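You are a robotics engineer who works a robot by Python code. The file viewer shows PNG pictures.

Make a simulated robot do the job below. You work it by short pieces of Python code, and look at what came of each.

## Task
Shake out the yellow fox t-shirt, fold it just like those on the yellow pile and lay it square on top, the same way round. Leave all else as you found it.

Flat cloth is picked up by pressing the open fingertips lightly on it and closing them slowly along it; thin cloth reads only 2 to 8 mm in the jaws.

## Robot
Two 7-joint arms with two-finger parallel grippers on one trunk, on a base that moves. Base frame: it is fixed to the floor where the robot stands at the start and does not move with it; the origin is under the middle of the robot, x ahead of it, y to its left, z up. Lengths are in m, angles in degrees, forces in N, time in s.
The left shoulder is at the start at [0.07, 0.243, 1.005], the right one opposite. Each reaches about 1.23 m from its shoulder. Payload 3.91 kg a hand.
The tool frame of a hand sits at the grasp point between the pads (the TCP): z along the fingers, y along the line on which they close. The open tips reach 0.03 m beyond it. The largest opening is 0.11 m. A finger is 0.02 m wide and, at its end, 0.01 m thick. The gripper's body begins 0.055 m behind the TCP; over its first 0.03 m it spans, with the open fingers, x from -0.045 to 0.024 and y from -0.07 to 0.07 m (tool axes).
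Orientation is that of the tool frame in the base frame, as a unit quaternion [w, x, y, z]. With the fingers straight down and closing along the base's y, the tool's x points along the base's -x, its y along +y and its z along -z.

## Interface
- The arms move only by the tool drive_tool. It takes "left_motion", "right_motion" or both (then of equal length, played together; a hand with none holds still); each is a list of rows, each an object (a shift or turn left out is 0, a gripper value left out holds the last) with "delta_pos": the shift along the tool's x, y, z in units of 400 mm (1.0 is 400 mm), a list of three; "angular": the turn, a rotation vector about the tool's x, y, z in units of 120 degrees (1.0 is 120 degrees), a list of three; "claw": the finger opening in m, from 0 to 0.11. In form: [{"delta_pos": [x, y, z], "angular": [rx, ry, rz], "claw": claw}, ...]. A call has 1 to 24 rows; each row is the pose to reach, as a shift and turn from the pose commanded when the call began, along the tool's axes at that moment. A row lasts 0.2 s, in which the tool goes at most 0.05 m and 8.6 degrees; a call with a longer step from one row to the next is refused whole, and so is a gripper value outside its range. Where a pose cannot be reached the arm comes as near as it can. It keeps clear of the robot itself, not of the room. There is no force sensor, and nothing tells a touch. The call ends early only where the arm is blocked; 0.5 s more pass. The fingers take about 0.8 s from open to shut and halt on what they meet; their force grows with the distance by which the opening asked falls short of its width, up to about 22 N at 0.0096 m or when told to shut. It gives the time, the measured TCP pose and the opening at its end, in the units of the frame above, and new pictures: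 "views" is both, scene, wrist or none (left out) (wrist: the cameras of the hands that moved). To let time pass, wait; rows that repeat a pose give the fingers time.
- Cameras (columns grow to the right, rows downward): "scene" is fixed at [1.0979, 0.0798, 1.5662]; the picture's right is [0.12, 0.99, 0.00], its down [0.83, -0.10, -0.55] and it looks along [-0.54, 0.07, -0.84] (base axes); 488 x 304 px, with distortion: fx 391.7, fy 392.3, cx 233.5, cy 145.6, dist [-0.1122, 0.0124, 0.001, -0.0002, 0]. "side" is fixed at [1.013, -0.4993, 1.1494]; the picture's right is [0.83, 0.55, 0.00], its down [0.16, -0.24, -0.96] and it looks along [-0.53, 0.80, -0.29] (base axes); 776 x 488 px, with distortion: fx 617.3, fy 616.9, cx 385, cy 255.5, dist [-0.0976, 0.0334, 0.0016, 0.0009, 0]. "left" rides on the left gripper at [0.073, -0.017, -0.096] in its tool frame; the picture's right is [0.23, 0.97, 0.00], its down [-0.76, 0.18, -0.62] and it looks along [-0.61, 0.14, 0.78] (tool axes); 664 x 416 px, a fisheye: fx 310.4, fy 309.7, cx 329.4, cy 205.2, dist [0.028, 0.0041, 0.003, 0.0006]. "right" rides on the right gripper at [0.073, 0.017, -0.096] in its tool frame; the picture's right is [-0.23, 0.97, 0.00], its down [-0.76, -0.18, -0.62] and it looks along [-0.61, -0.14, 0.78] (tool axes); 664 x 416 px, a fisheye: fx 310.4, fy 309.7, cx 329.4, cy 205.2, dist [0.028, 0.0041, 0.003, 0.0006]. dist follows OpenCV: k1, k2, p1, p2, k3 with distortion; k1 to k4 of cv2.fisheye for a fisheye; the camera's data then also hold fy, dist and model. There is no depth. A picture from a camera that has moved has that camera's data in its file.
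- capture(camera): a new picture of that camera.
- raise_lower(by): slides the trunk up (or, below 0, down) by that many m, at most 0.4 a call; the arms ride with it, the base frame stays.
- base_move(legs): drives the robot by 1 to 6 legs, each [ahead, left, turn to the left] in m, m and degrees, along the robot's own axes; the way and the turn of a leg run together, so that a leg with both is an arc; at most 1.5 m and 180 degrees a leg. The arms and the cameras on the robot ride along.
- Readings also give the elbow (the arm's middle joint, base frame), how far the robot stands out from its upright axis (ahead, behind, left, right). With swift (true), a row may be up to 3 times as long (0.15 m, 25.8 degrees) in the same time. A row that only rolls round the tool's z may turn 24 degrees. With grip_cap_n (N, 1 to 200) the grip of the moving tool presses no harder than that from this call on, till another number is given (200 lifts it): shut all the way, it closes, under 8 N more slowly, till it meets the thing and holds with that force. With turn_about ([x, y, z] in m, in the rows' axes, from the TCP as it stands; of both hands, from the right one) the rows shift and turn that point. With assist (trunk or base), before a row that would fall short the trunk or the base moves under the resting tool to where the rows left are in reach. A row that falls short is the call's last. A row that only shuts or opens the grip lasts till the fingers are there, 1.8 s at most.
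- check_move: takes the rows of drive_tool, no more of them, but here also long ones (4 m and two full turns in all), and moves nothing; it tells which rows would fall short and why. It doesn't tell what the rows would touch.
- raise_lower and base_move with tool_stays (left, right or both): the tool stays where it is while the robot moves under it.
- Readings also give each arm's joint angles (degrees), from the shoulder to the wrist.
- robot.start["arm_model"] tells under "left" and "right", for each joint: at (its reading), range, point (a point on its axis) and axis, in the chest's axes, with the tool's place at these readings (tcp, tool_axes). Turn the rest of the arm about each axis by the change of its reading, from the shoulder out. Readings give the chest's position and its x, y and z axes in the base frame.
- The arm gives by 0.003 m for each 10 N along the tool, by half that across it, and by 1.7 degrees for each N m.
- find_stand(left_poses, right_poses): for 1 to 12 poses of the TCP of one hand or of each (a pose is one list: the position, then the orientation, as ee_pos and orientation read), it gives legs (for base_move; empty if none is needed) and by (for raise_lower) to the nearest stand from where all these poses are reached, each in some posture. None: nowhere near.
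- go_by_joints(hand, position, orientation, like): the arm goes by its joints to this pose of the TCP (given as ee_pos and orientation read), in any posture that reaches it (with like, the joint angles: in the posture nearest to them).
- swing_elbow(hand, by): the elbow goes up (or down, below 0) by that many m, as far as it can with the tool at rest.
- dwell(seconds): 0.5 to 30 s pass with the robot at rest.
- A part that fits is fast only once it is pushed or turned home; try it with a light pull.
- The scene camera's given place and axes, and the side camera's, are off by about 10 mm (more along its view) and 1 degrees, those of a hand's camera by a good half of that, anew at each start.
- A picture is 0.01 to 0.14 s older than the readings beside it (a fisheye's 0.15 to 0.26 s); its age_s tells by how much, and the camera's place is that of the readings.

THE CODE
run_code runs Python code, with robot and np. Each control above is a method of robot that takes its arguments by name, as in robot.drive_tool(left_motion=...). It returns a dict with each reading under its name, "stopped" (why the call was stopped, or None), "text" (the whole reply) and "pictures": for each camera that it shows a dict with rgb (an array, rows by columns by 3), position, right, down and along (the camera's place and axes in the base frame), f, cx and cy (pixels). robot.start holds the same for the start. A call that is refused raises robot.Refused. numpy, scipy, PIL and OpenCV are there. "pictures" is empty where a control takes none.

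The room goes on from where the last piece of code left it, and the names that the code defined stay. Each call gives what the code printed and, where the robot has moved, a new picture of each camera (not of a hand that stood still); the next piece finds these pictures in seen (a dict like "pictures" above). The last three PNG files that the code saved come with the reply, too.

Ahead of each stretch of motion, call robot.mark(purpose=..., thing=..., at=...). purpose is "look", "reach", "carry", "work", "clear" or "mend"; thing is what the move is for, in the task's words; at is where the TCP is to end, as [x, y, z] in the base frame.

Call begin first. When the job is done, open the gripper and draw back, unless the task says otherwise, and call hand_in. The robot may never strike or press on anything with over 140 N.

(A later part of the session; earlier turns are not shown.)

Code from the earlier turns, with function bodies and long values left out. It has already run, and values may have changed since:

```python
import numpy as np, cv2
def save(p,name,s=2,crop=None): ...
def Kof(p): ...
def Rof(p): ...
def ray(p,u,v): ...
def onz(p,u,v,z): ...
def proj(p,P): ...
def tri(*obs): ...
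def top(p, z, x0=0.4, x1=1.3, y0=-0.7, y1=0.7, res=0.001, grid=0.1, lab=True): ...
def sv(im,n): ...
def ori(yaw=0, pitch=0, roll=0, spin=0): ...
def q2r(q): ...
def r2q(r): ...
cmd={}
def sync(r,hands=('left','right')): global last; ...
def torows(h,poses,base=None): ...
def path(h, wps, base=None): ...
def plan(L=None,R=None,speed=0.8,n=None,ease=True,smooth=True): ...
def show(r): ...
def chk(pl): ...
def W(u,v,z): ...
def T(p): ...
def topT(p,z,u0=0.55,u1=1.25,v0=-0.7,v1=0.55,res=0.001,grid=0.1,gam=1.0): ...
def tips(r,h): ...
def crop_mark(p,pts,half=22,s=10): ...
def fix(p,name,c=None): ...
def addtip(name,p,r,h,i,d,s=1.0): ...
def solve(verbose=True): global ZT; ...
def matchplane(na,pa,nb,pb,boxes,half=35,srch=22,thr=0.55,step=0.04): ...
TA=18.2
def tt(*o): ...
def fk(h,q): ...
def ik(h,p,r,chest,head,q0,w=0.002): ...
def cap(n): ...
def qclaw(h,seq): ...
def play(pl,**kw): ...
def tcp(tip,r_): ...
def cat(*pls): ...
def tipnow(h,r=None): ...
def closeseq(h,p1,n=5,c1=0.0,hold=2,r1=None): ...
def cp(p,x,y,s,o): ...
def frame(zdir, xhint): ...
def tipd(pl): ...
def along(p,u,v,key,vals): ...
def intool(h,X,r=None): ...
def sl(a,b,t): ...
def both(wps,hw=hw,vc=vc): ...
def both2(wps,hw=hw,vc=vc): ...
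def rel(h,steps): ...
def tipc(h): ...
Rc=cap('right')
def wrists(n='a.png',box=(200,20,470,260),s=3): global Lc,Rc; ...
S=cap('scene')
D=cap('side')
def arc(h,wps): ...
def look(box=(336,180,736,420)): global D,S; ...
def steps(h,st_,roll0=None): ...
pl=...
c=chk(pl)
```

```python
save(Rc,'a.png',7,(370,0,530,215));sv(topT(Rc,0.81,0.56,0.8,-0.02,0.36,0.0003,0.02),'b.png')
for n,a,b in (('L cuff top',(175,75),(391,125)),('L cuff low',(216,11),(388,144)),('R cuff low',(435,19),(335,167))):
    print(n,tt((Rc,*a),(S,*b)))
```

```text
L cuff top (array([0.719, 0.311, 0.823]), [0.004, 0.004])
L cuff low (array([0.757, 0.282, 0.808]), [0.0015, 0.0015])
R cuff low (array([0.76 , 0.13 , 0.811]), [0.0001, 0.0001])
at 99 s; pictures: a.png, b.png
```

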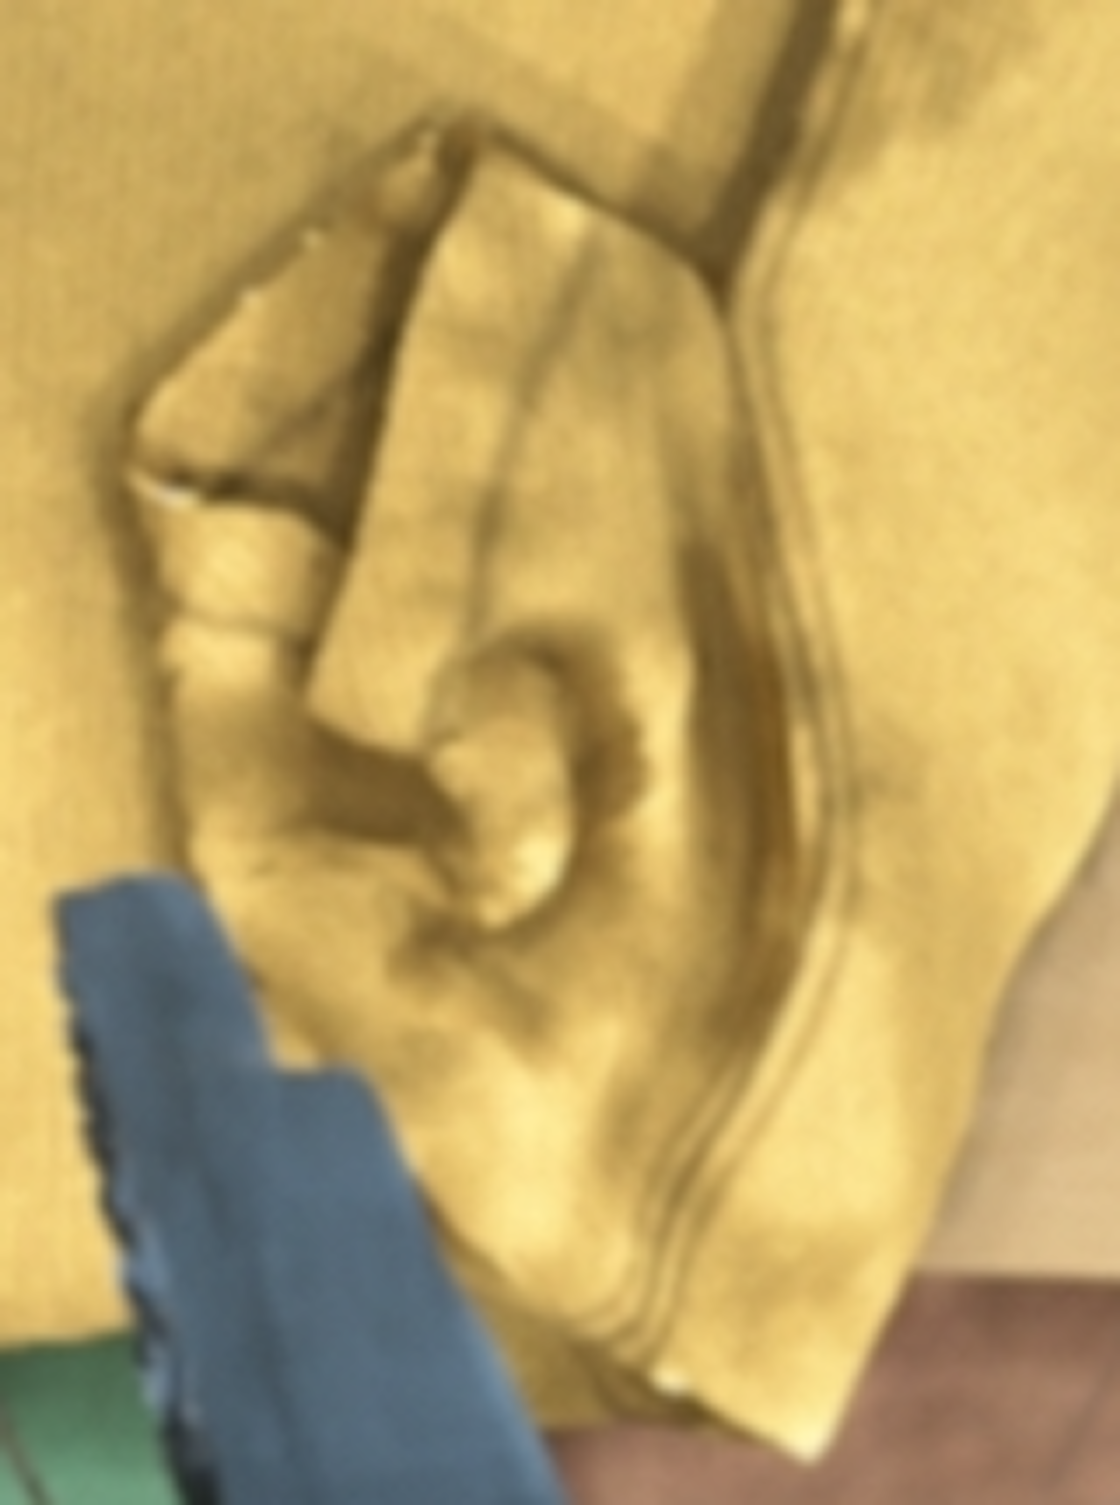

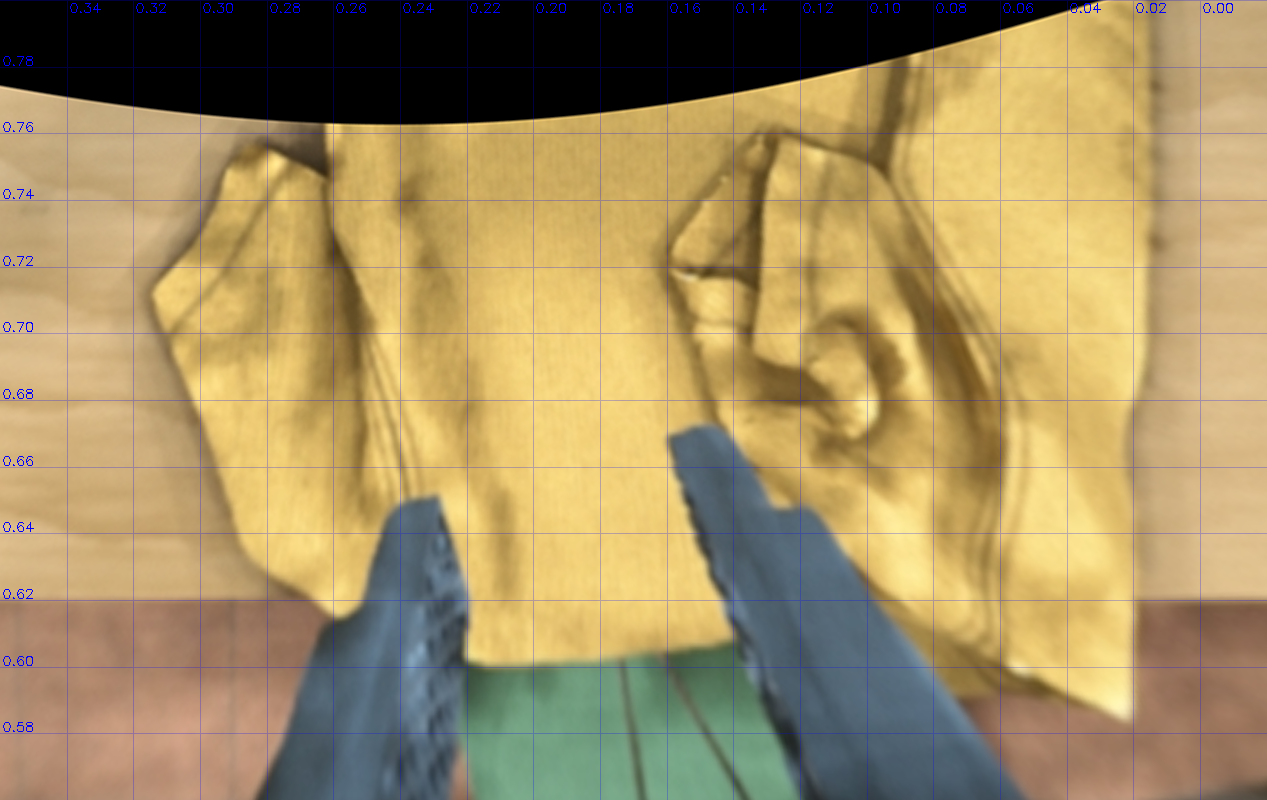

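```python
gL=ori(TA,0,-4); gRr=ori(TA,-2.2,-3.3,spin=-213)
pl=plan(L=[(tcp(W(0.973,0.245,0.872),ori(TA,0,-8)),ori(TA,0,-8),0.04),(tcp(W(0.972,0.262,0.835),gL),gL,0.04)],R=[(tcp(W(0.715,0.275,0.885),sl(cmd['right']['r'],gRr,0.65)),sl(cmd['right']['r'],gRr,0.65),0.04),(tcp(W(0.723,0.297,0.845),gRr),gRr,0.04)],speed=0.9)
robot.mark(purpose='reach',thing='left side of the yellow fox t-shirt',at=tcp(W(0.972,0.262,0.802),gL).tolist())
c=chk(pl)
if 'every row' in c['text']:
    r=play(pl); print(tipnow('left'),tipnow('right'))
    Lc=cap('left');Rc=cap('right');sv(np.hstack([topT(Lc,0.803,0.88,1.05,0.16,0.36,0.0003,0.02),topT(Rc,0.81,0.63,0.8,0.2,0.4,0.0003,0.02)]),'a.png')
```

```text
8 rows: every row is in reach
t 101.3 stopped None
  left [0.8417, 0.5543, 0.8638] [0.006, -0.158, 0.987, -0.036] open 0.0406 q [61.5, 36.9, -66.1, 70.2, 70.0, -85.1, 29.1] elbow [0.3338, 0.6226, 1.1026]
  right [0.5964, 0.5102, 0.8753] [0.033, 0.992, -0.125, -0.005] open 0.0398 q [77.4, -9.3, -100.3, 70.6, -98.1, 81.3, 114.1] elbow [0.6367, 0.0284, 1.1829]
[0.9727 0.2615 0.8339] [0.7248 0.2967 0.8454]
at 101 s; pictures: scene, right, left, side, a.png
```

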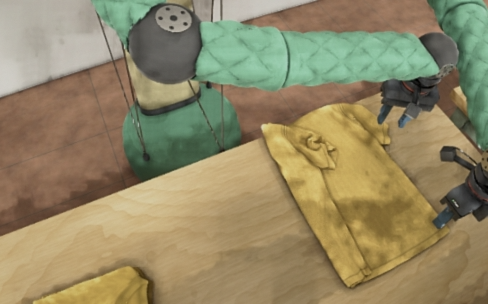

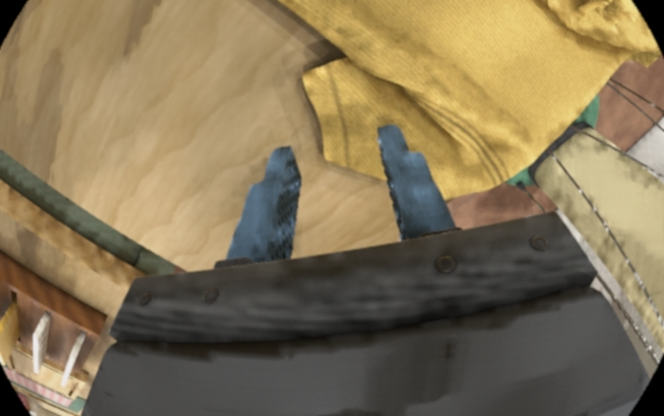

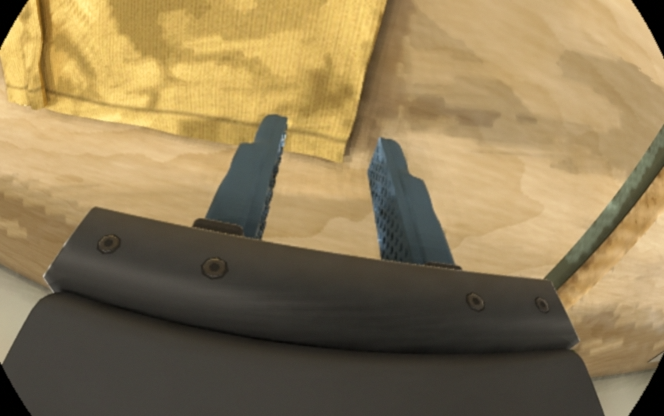

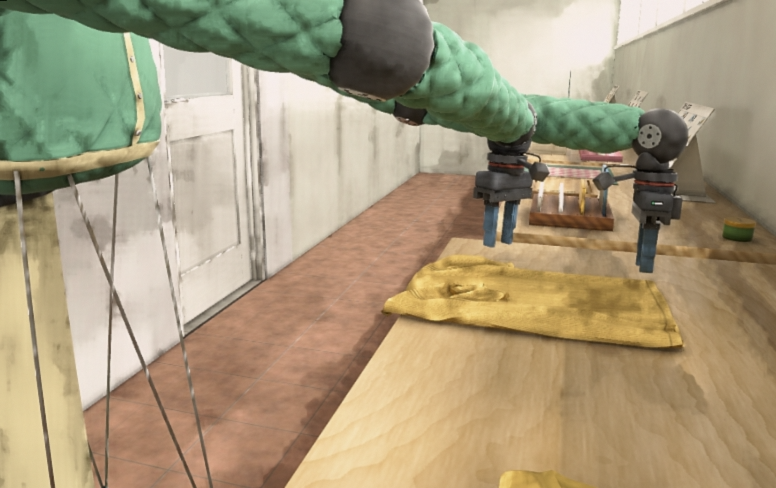

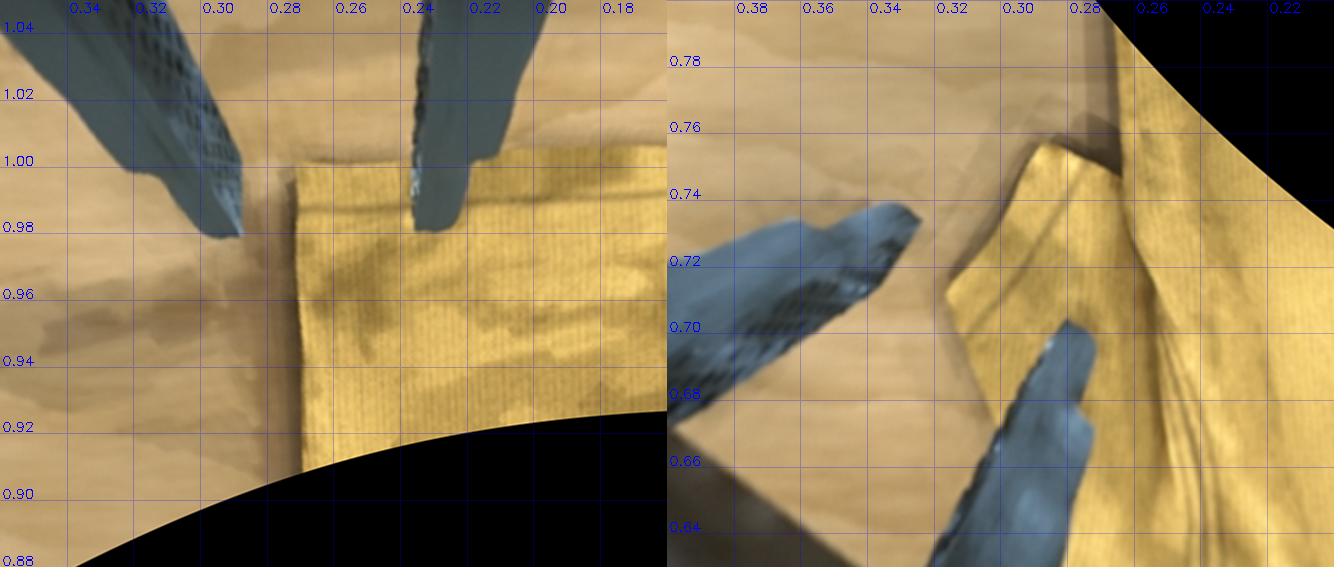

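```python
pl={'left':[(tcp(W(0.977,0.26,z),gL),gL,0.04) for z in (0.818,0.807,0.8015)],'right':[(tcp(W(0.7225,0.2965,z),gRr),gRr,0.04) for z in (0.824,0.808,0.8015)]}
r=play(pl); print(tipnow('left'),tipnow('right')); wrists('b.png')
pl={'left':closeseq('left',cmd['left']['p']+W(0,-0.016,0),6,hold=2),'right':closeseq('right',cmd['right']['p']+W(-0.008,-0.012,0),6,hold=2)}
r=play(pl); print(tipnow('left'),tipnow('right')); wrists('a.png')
```

```text
t 102.4 stopped None
  left [0.8473, 0.5558, 0.8325] [0.007, -0.158, 0.987, -0.035] open 0.0406 q [60.2, 35.4, -66.2, 67.1, 68.9, -83.0, 27.6] elbow [0.3362, 0.6154, 1.0896]
  right [0.5942, 0.5086, 0.8324] [0.033, 0.992, -0.124, -0.006] open 0.0398 q [74.8, -9.9, -102.1, 68.3, -99.6, 79.2, 113.2] elbow [0.6289, 0.0296, 1.1591]
[0.9786 0.2612 0.8026] [0.7222 0.2959 0.8025]
t 104.0 stopped None
  left [0.8516, 0.5395, 0.832] [0.007, -0.157, 0.987, -0.035] open 0.0029 q [60.2, 34.4, -66.3, 67.3, 68.4, -83.2, 28.5] elbow [0.3429, 0.605, 1.0844]
  right [0.5913, 0.4964, 0.8332] [0.034, 0.991, -0.128, -0.004] open 0.0026 q [75.0, -8.6, -102.3, 70.9, -100.0, 79.2, 115.1] elbow [0.6359, 0.0199, 1.158]
[0.9776 0.2444 0.8021] [0.7157 0.2851 0.8033]
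at 104 s; pictures: scene, right, left, side, b.png, a.png
```

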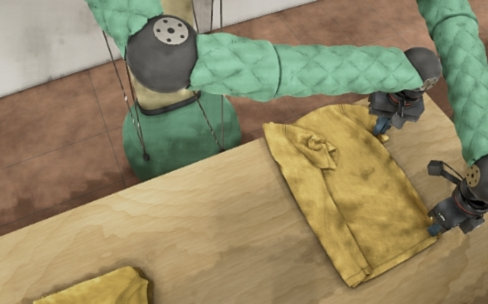

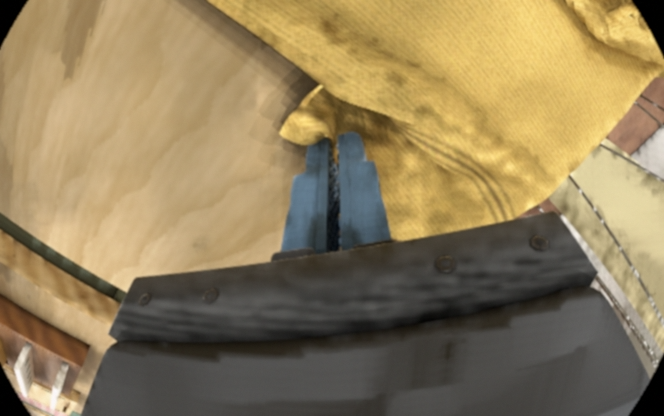

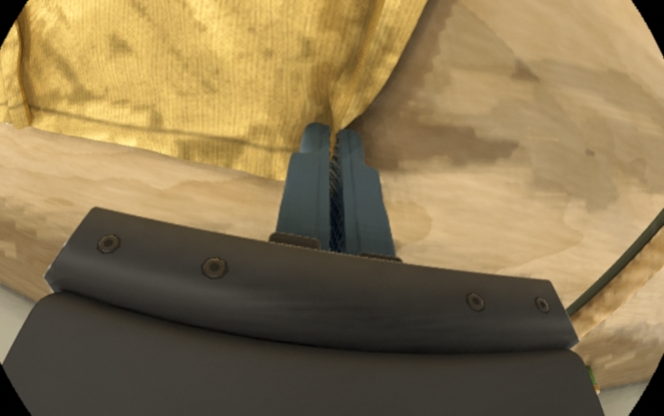

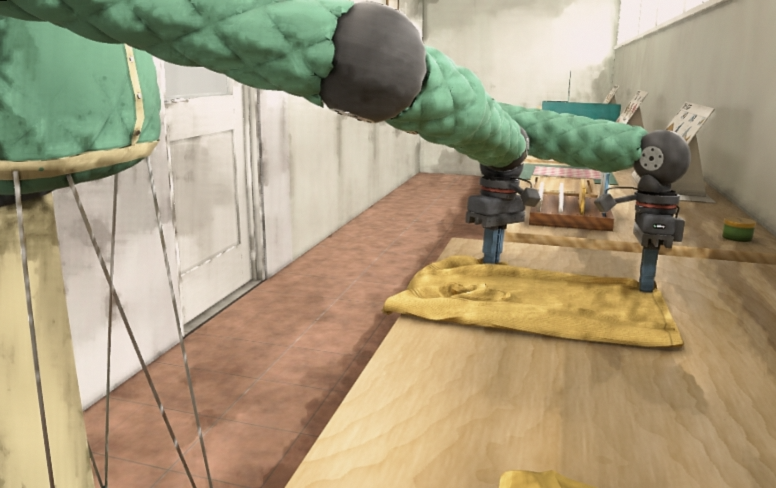

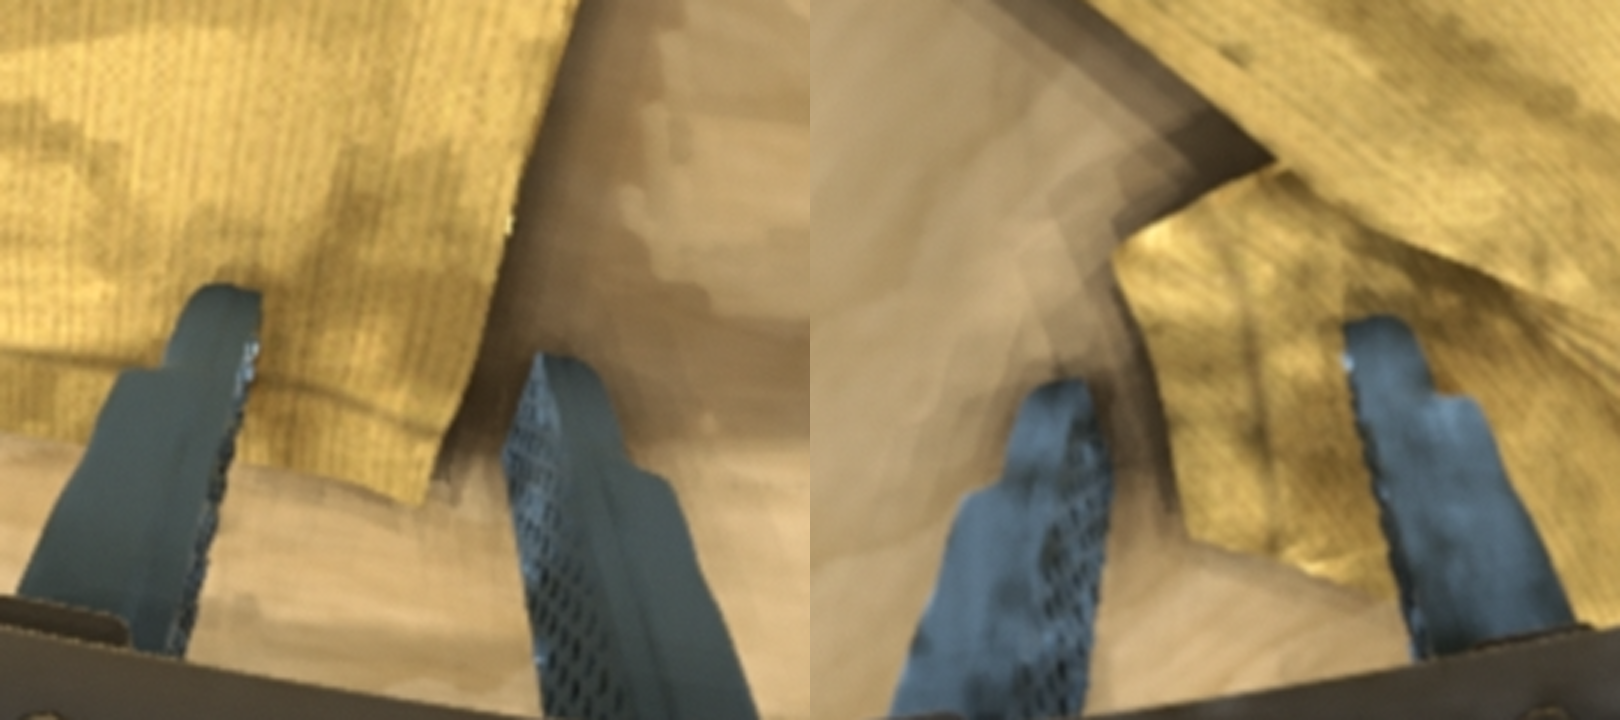

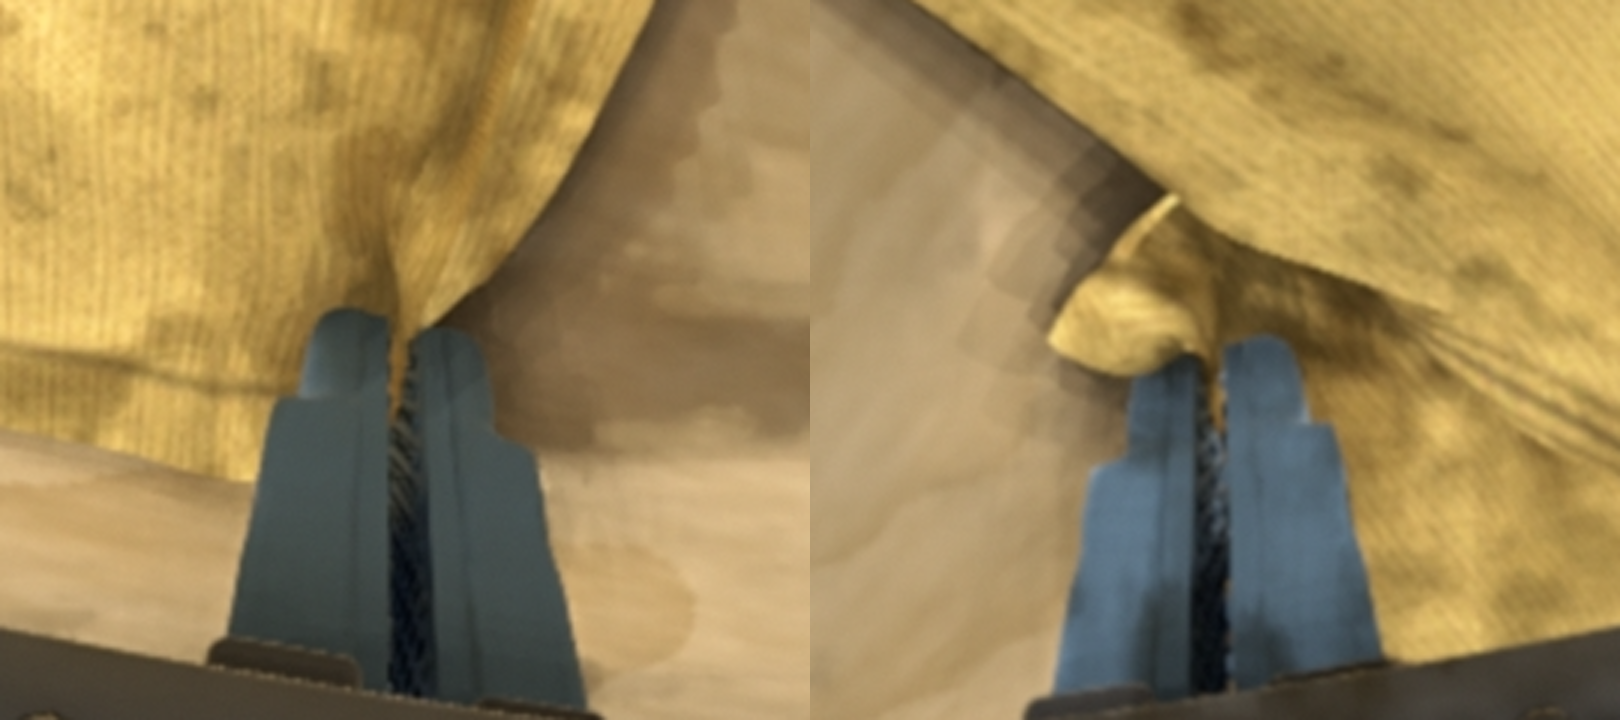

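```python
pl={'left':arc('left',[(0.977,0.243,0.812,-3,0),(0.977,0.237,0.826,1,0),(0.977,0.225,0.841,6,0),(0.977,0.208,0.852,11,0),(0.977,0.188,0.857,16,0),(0.977,0.168,0.855,22,0),(0.977,0.15,0.848,28,0),(0.978,0.135,0.839,33,0),(0.979,0.124,0.829,38,0),(0.98,0.119,0.822,41,0)]),
    'right':arc('right',[(0.715,0.285,0.817,-3,-210),(0.712,0.281,0.84,-1,-204),(0.71,0.268,0.866,2,-197),(0.709,0.243,0.888,6,-190),(0.709,0.21,0.90,10,-183),(0.709,0.175,0.902,14,-176),(0.71,0.141,0.892,18,-169),(0.711,0.113,0.875,22,-162),(0.712,0.094,0.857,26,-156),(0.713,0.084,0.845,30,-152)])}
robot.mark(purpose='work',thing='fold the left side of the yellow fox t-shirt',at=pl['left'][-1][0].tolist())
c=chk(pl)
if 'every row' in c['text']:
    r=play(pl); print(tipnow('left'),tipnow('right')); look()
```

```text
10 rows: every row is in reach
t 107.2 stopped None
  left [0.9002, 0.3987, 0.843] [-0.057, -0.147, 0.926, 0.344] open 0.0028 q [69.5, 15.0, -87.8, 58.7, 45.6, -106.2, 44.5] elbow [0.4795, 0.4653, 1.1191]
  right [0.6571, 0.2888, 0.8714] [-0.258, 0.889, 0.378, 0.025] open 0.0026 q [72.4, 26.0, -97.2, 103.0, -103.3, 49.8, 48.9] elbow [0.702, -0.2942, 1.1476]
[0.9796 0.1172 0.8203] [0.7146 0.0841 0.8454]
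at 107 s; pictures: scene, right, left, side, a.png, b.png, c.png
```

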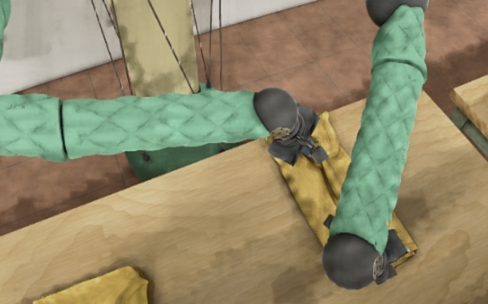

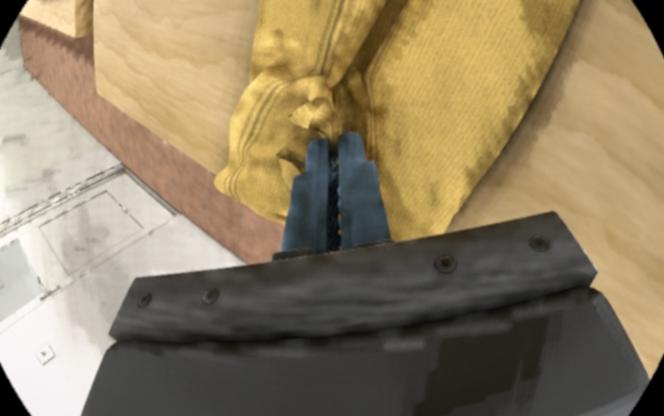

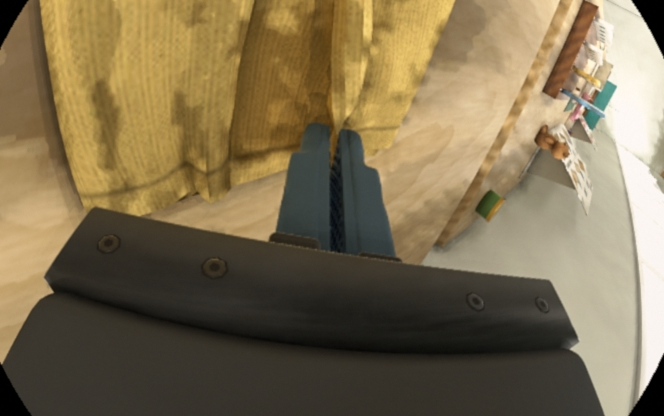

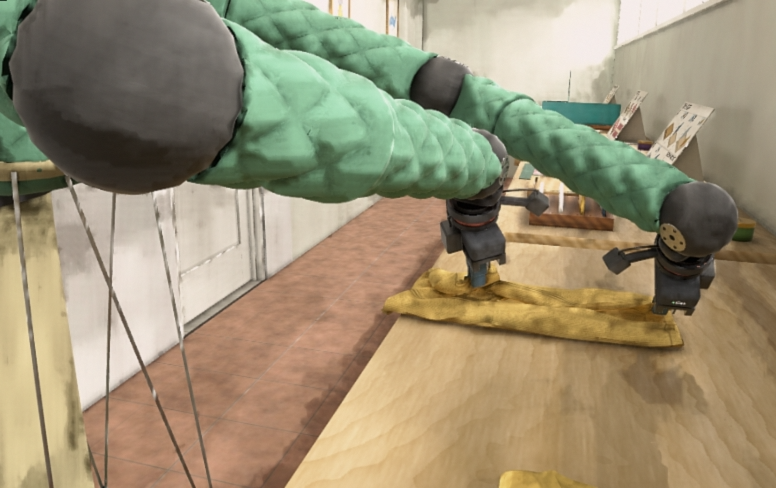

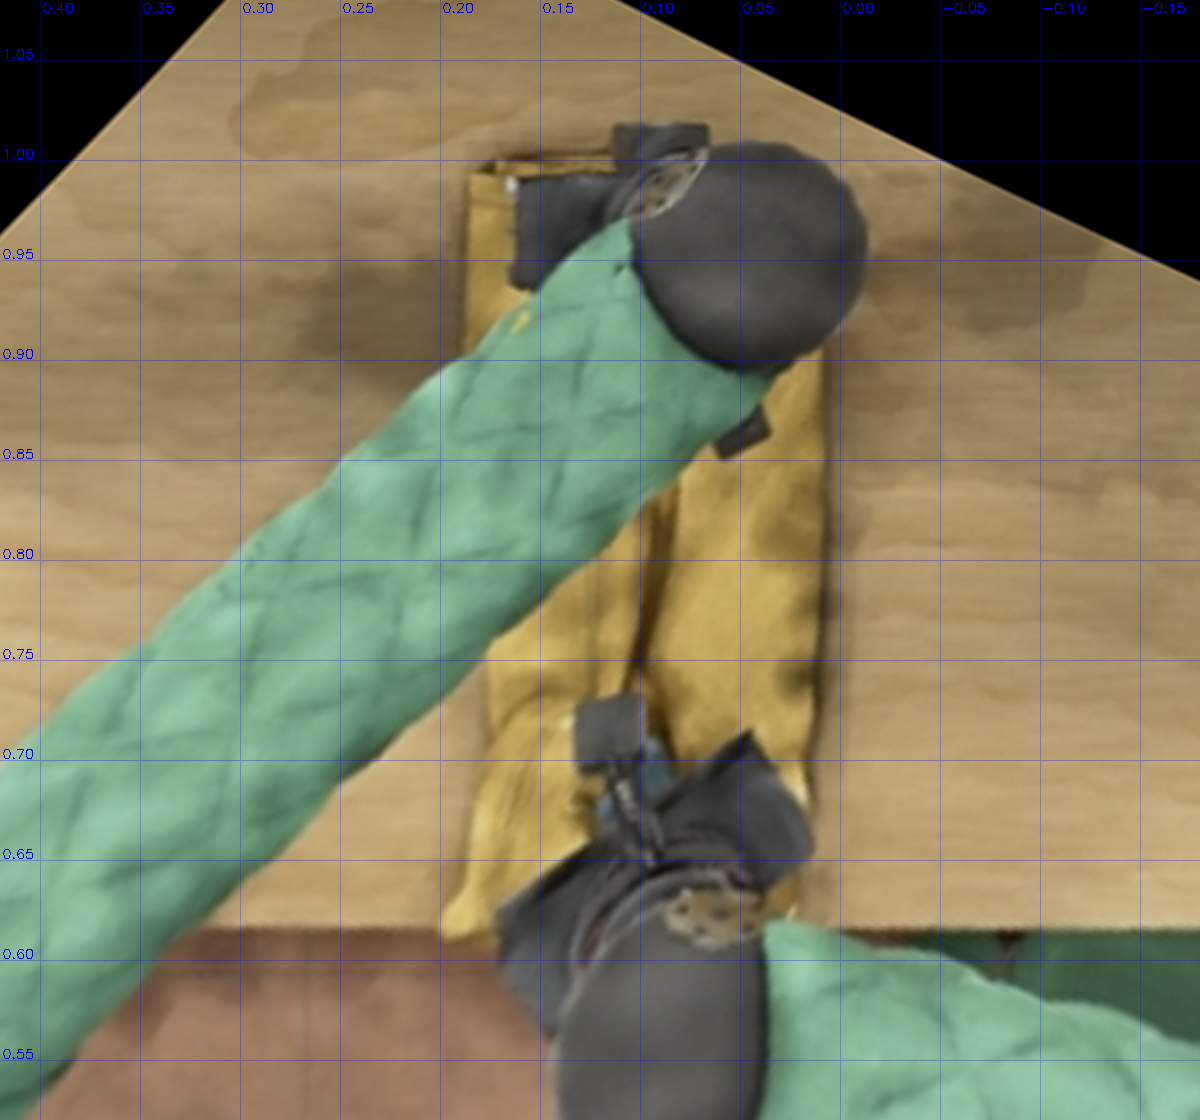

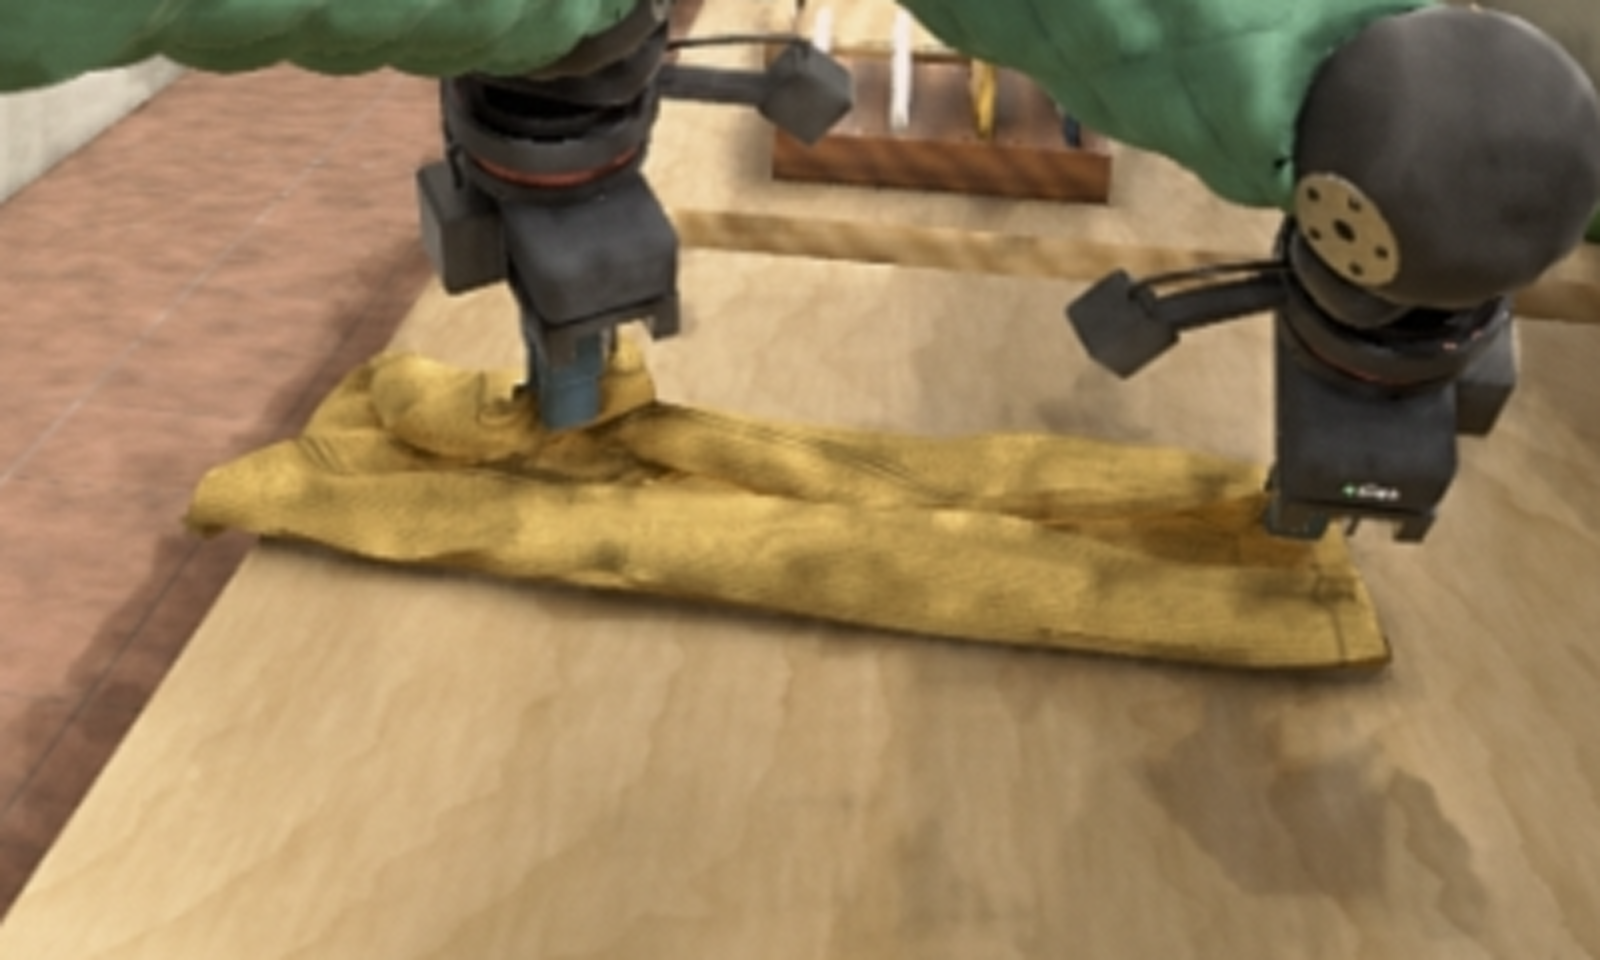

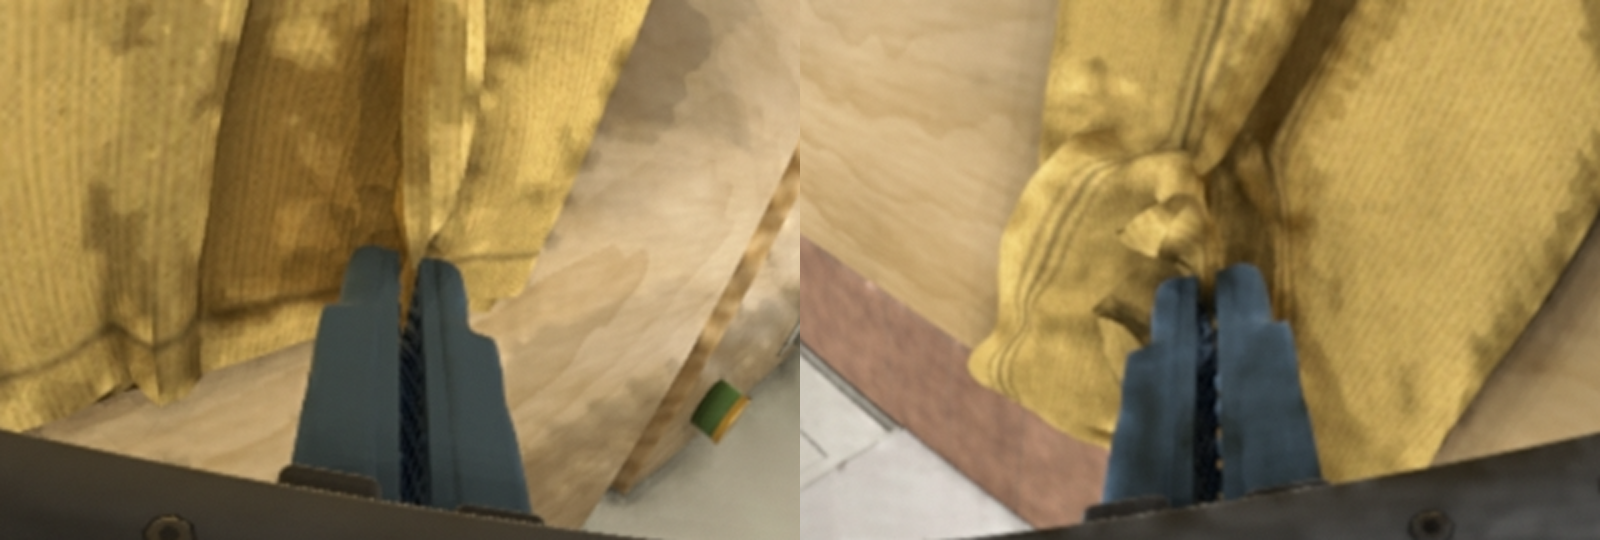

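```python
pl={'left':arc('left',[(0.981,0.116,0.821,42,0),(0.982,0.113,0.82,43,0),(0.982,0.111,0.819,44,0)]),
    'right':arc('right',[(0.716,0.079,0.842,33,-152),(0.72,0.073,0.838,37,-153),(0.722,0.069,0.835,40,-154)])}
r=play(pl); print(tipnow('left'),tipnow('right')); look()
save(Rc,'b.png',5,(180,0,420,260))
```

```text
t 108.3 stopped None
  left [0.9051, 0.392, 0.8388] [-0.059, -0.146, 0.915, 0.371] open 0.0028 q [69.6, 13.0, -89.3, 56.2, 44.0, -107.2, 44.6] elbow [0.4895, 0.4506, 1.1178]
  right [0.671, 0.2734, 0.8578] [-0.343, 0.869, 0.355, 0.024] open 0.0026 q [67.5, 30.0, -93.9, 102.0, -98.1, 41.4, 40.5] elbow [0.6897, -0.3357, 1.117]
[0.9823 0.1106 0.8173] [0.7228 0.0695 0.8349]
at 109 s; pictures: scene, right, left, side, a.png, c.png, b.png
```

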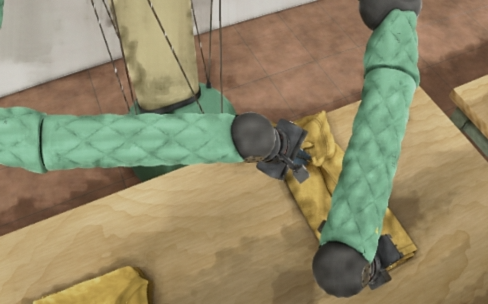

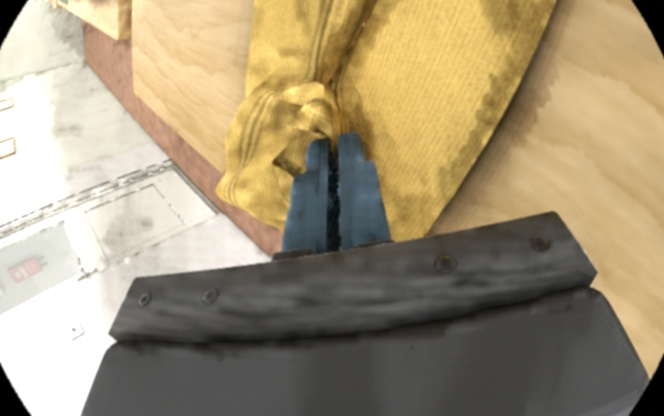

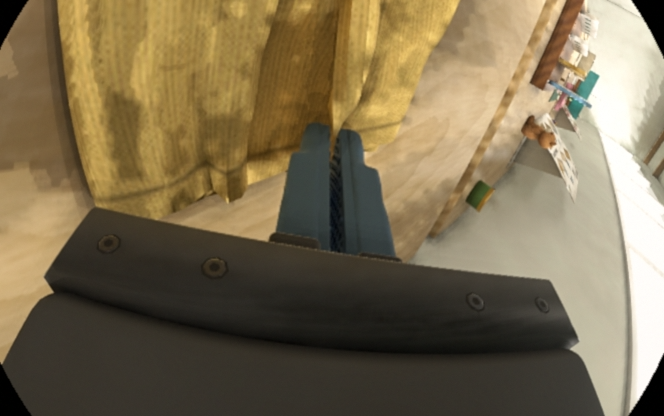

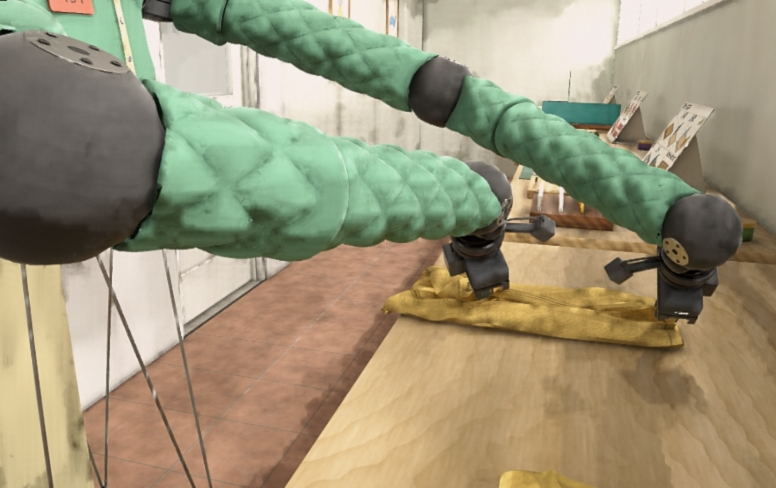

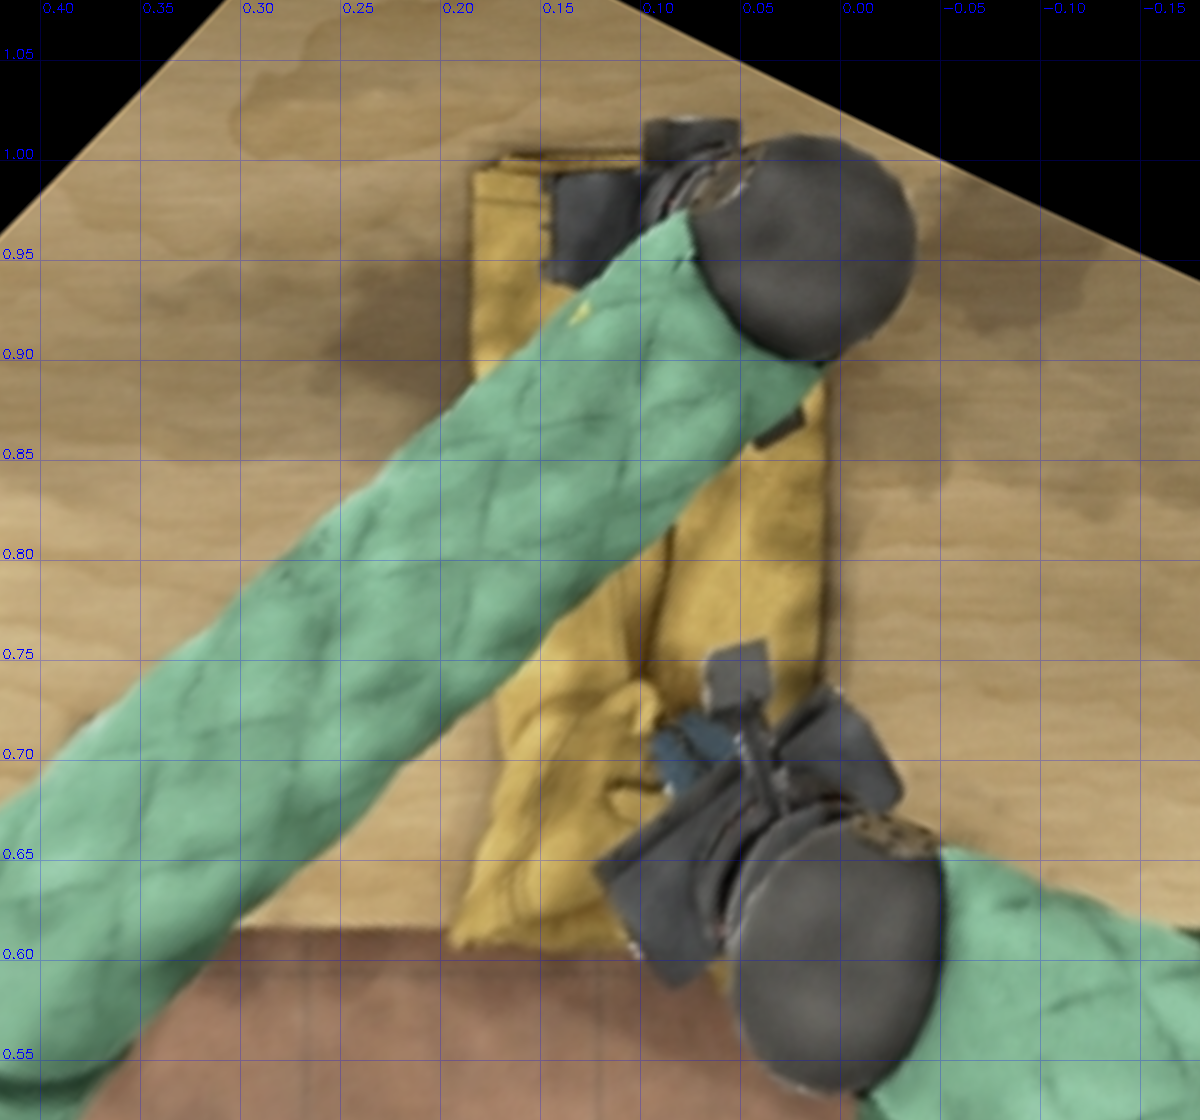

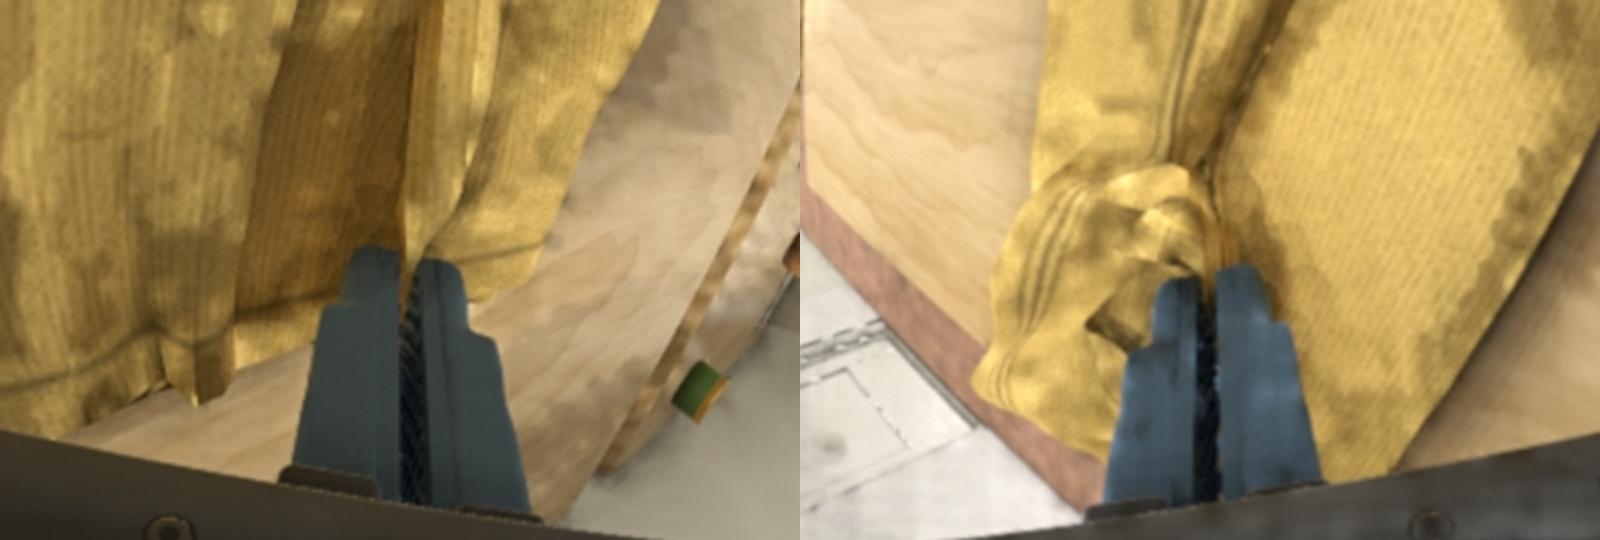

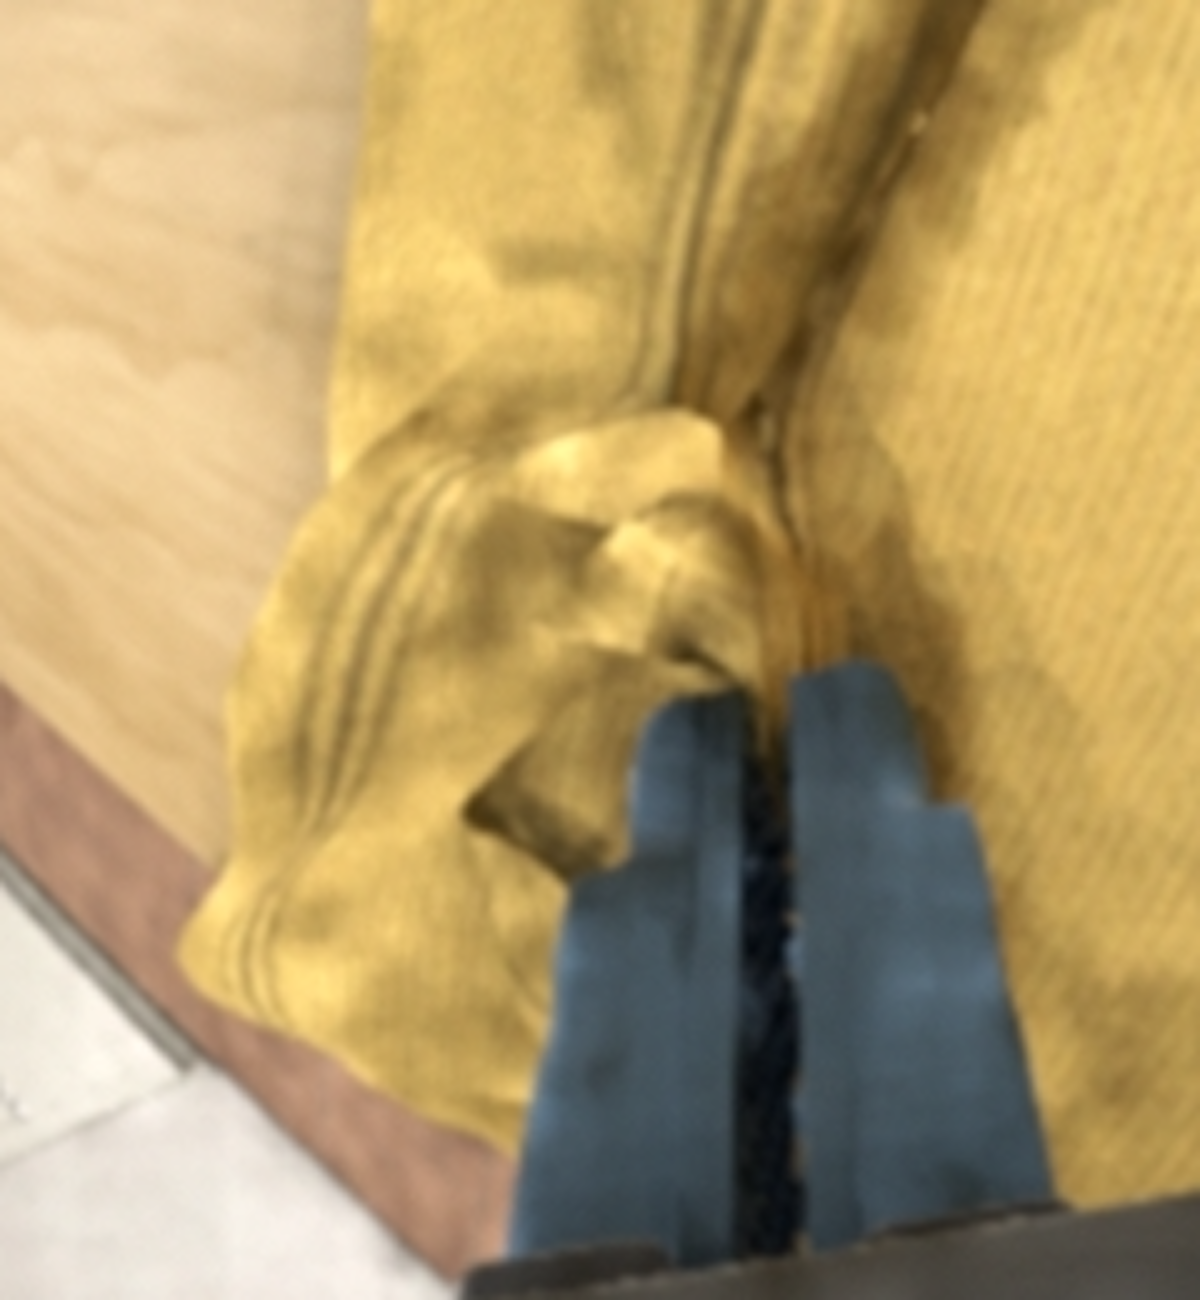

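```python
pl={'left':steps('left',[(0,0,0.001,None,0.0),(0,0,0.005,None,0.014),(0,-0.002,0.010,None,0.026),(0,-0.012,0.014,None,0.032),(0,-0.030,0.024,ori(TA,0,38),0.036),(0,-0.042,0.048,ori(TA,0,30,spin=-3),0.04),(0,-0.035,0.075,ori(TA,0,23,spin=-7),0.04),(0,-0.015,0.10,ori(TA,0,16,spin=-11),0.04)]),
    'right':steps('right',[(-0.002,0.007,-0.002,None,0.0),(-0.002,0.008,0.001,None,0.014),(-0.002,0.007,0.005,None,0.026),(0,-0.003,0.010,None,0.032),(0.004,-0.022,0.02,ori(TA,0,35,spin=-152),0.036),(0.01,-0.045,0.04,ori(TA,0,28,spin=-149),0.04),(0.018,-0.065,0.062,ori(TA,0,21,spin=-145),0.04),(0.03,-0.078,0.082,ori(TA,0,15,spin=-141),0.04)])}
robot.mark(purpose='clear',thing='yellow fox t-shirt',at=pl['left'][-1][0].tolist())
c=chk(pl)
if 'every row' in c['text']:
    r=play(pl); print(tipnow('left'),tipnow('right')); look()
```

```text
8 rows: every row is in reach
t 110.7 stopped None
  left [0.9051, 0.3898, 0.9481] [-0.033, -0.065, 0.988, 0.134] open 0.0407 q [71.2, 22.8, -75.2, 70.2, 59.3, -101.4, 33.3] elbow [0.4481, 0.5324, 1.1446]
  right [0.7224, 0.2198, 0.947] [-0.131, 0.869, 0.476, 0.026] open 0.0404 q [82.7, 29.8, -98.9, 104.2, -96.1, 64.3, 35.3] elbow [0.7188, -0.3255, 1.2351]
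  off right [0.0028 0.0009 0.001 ] 0.5
[0.9817 0.0958 0.9192] [ 0.755  -0.0089  0.9181]
at 111 s; pictures: scene, right, left, side, a.png, b.png, c.png
```

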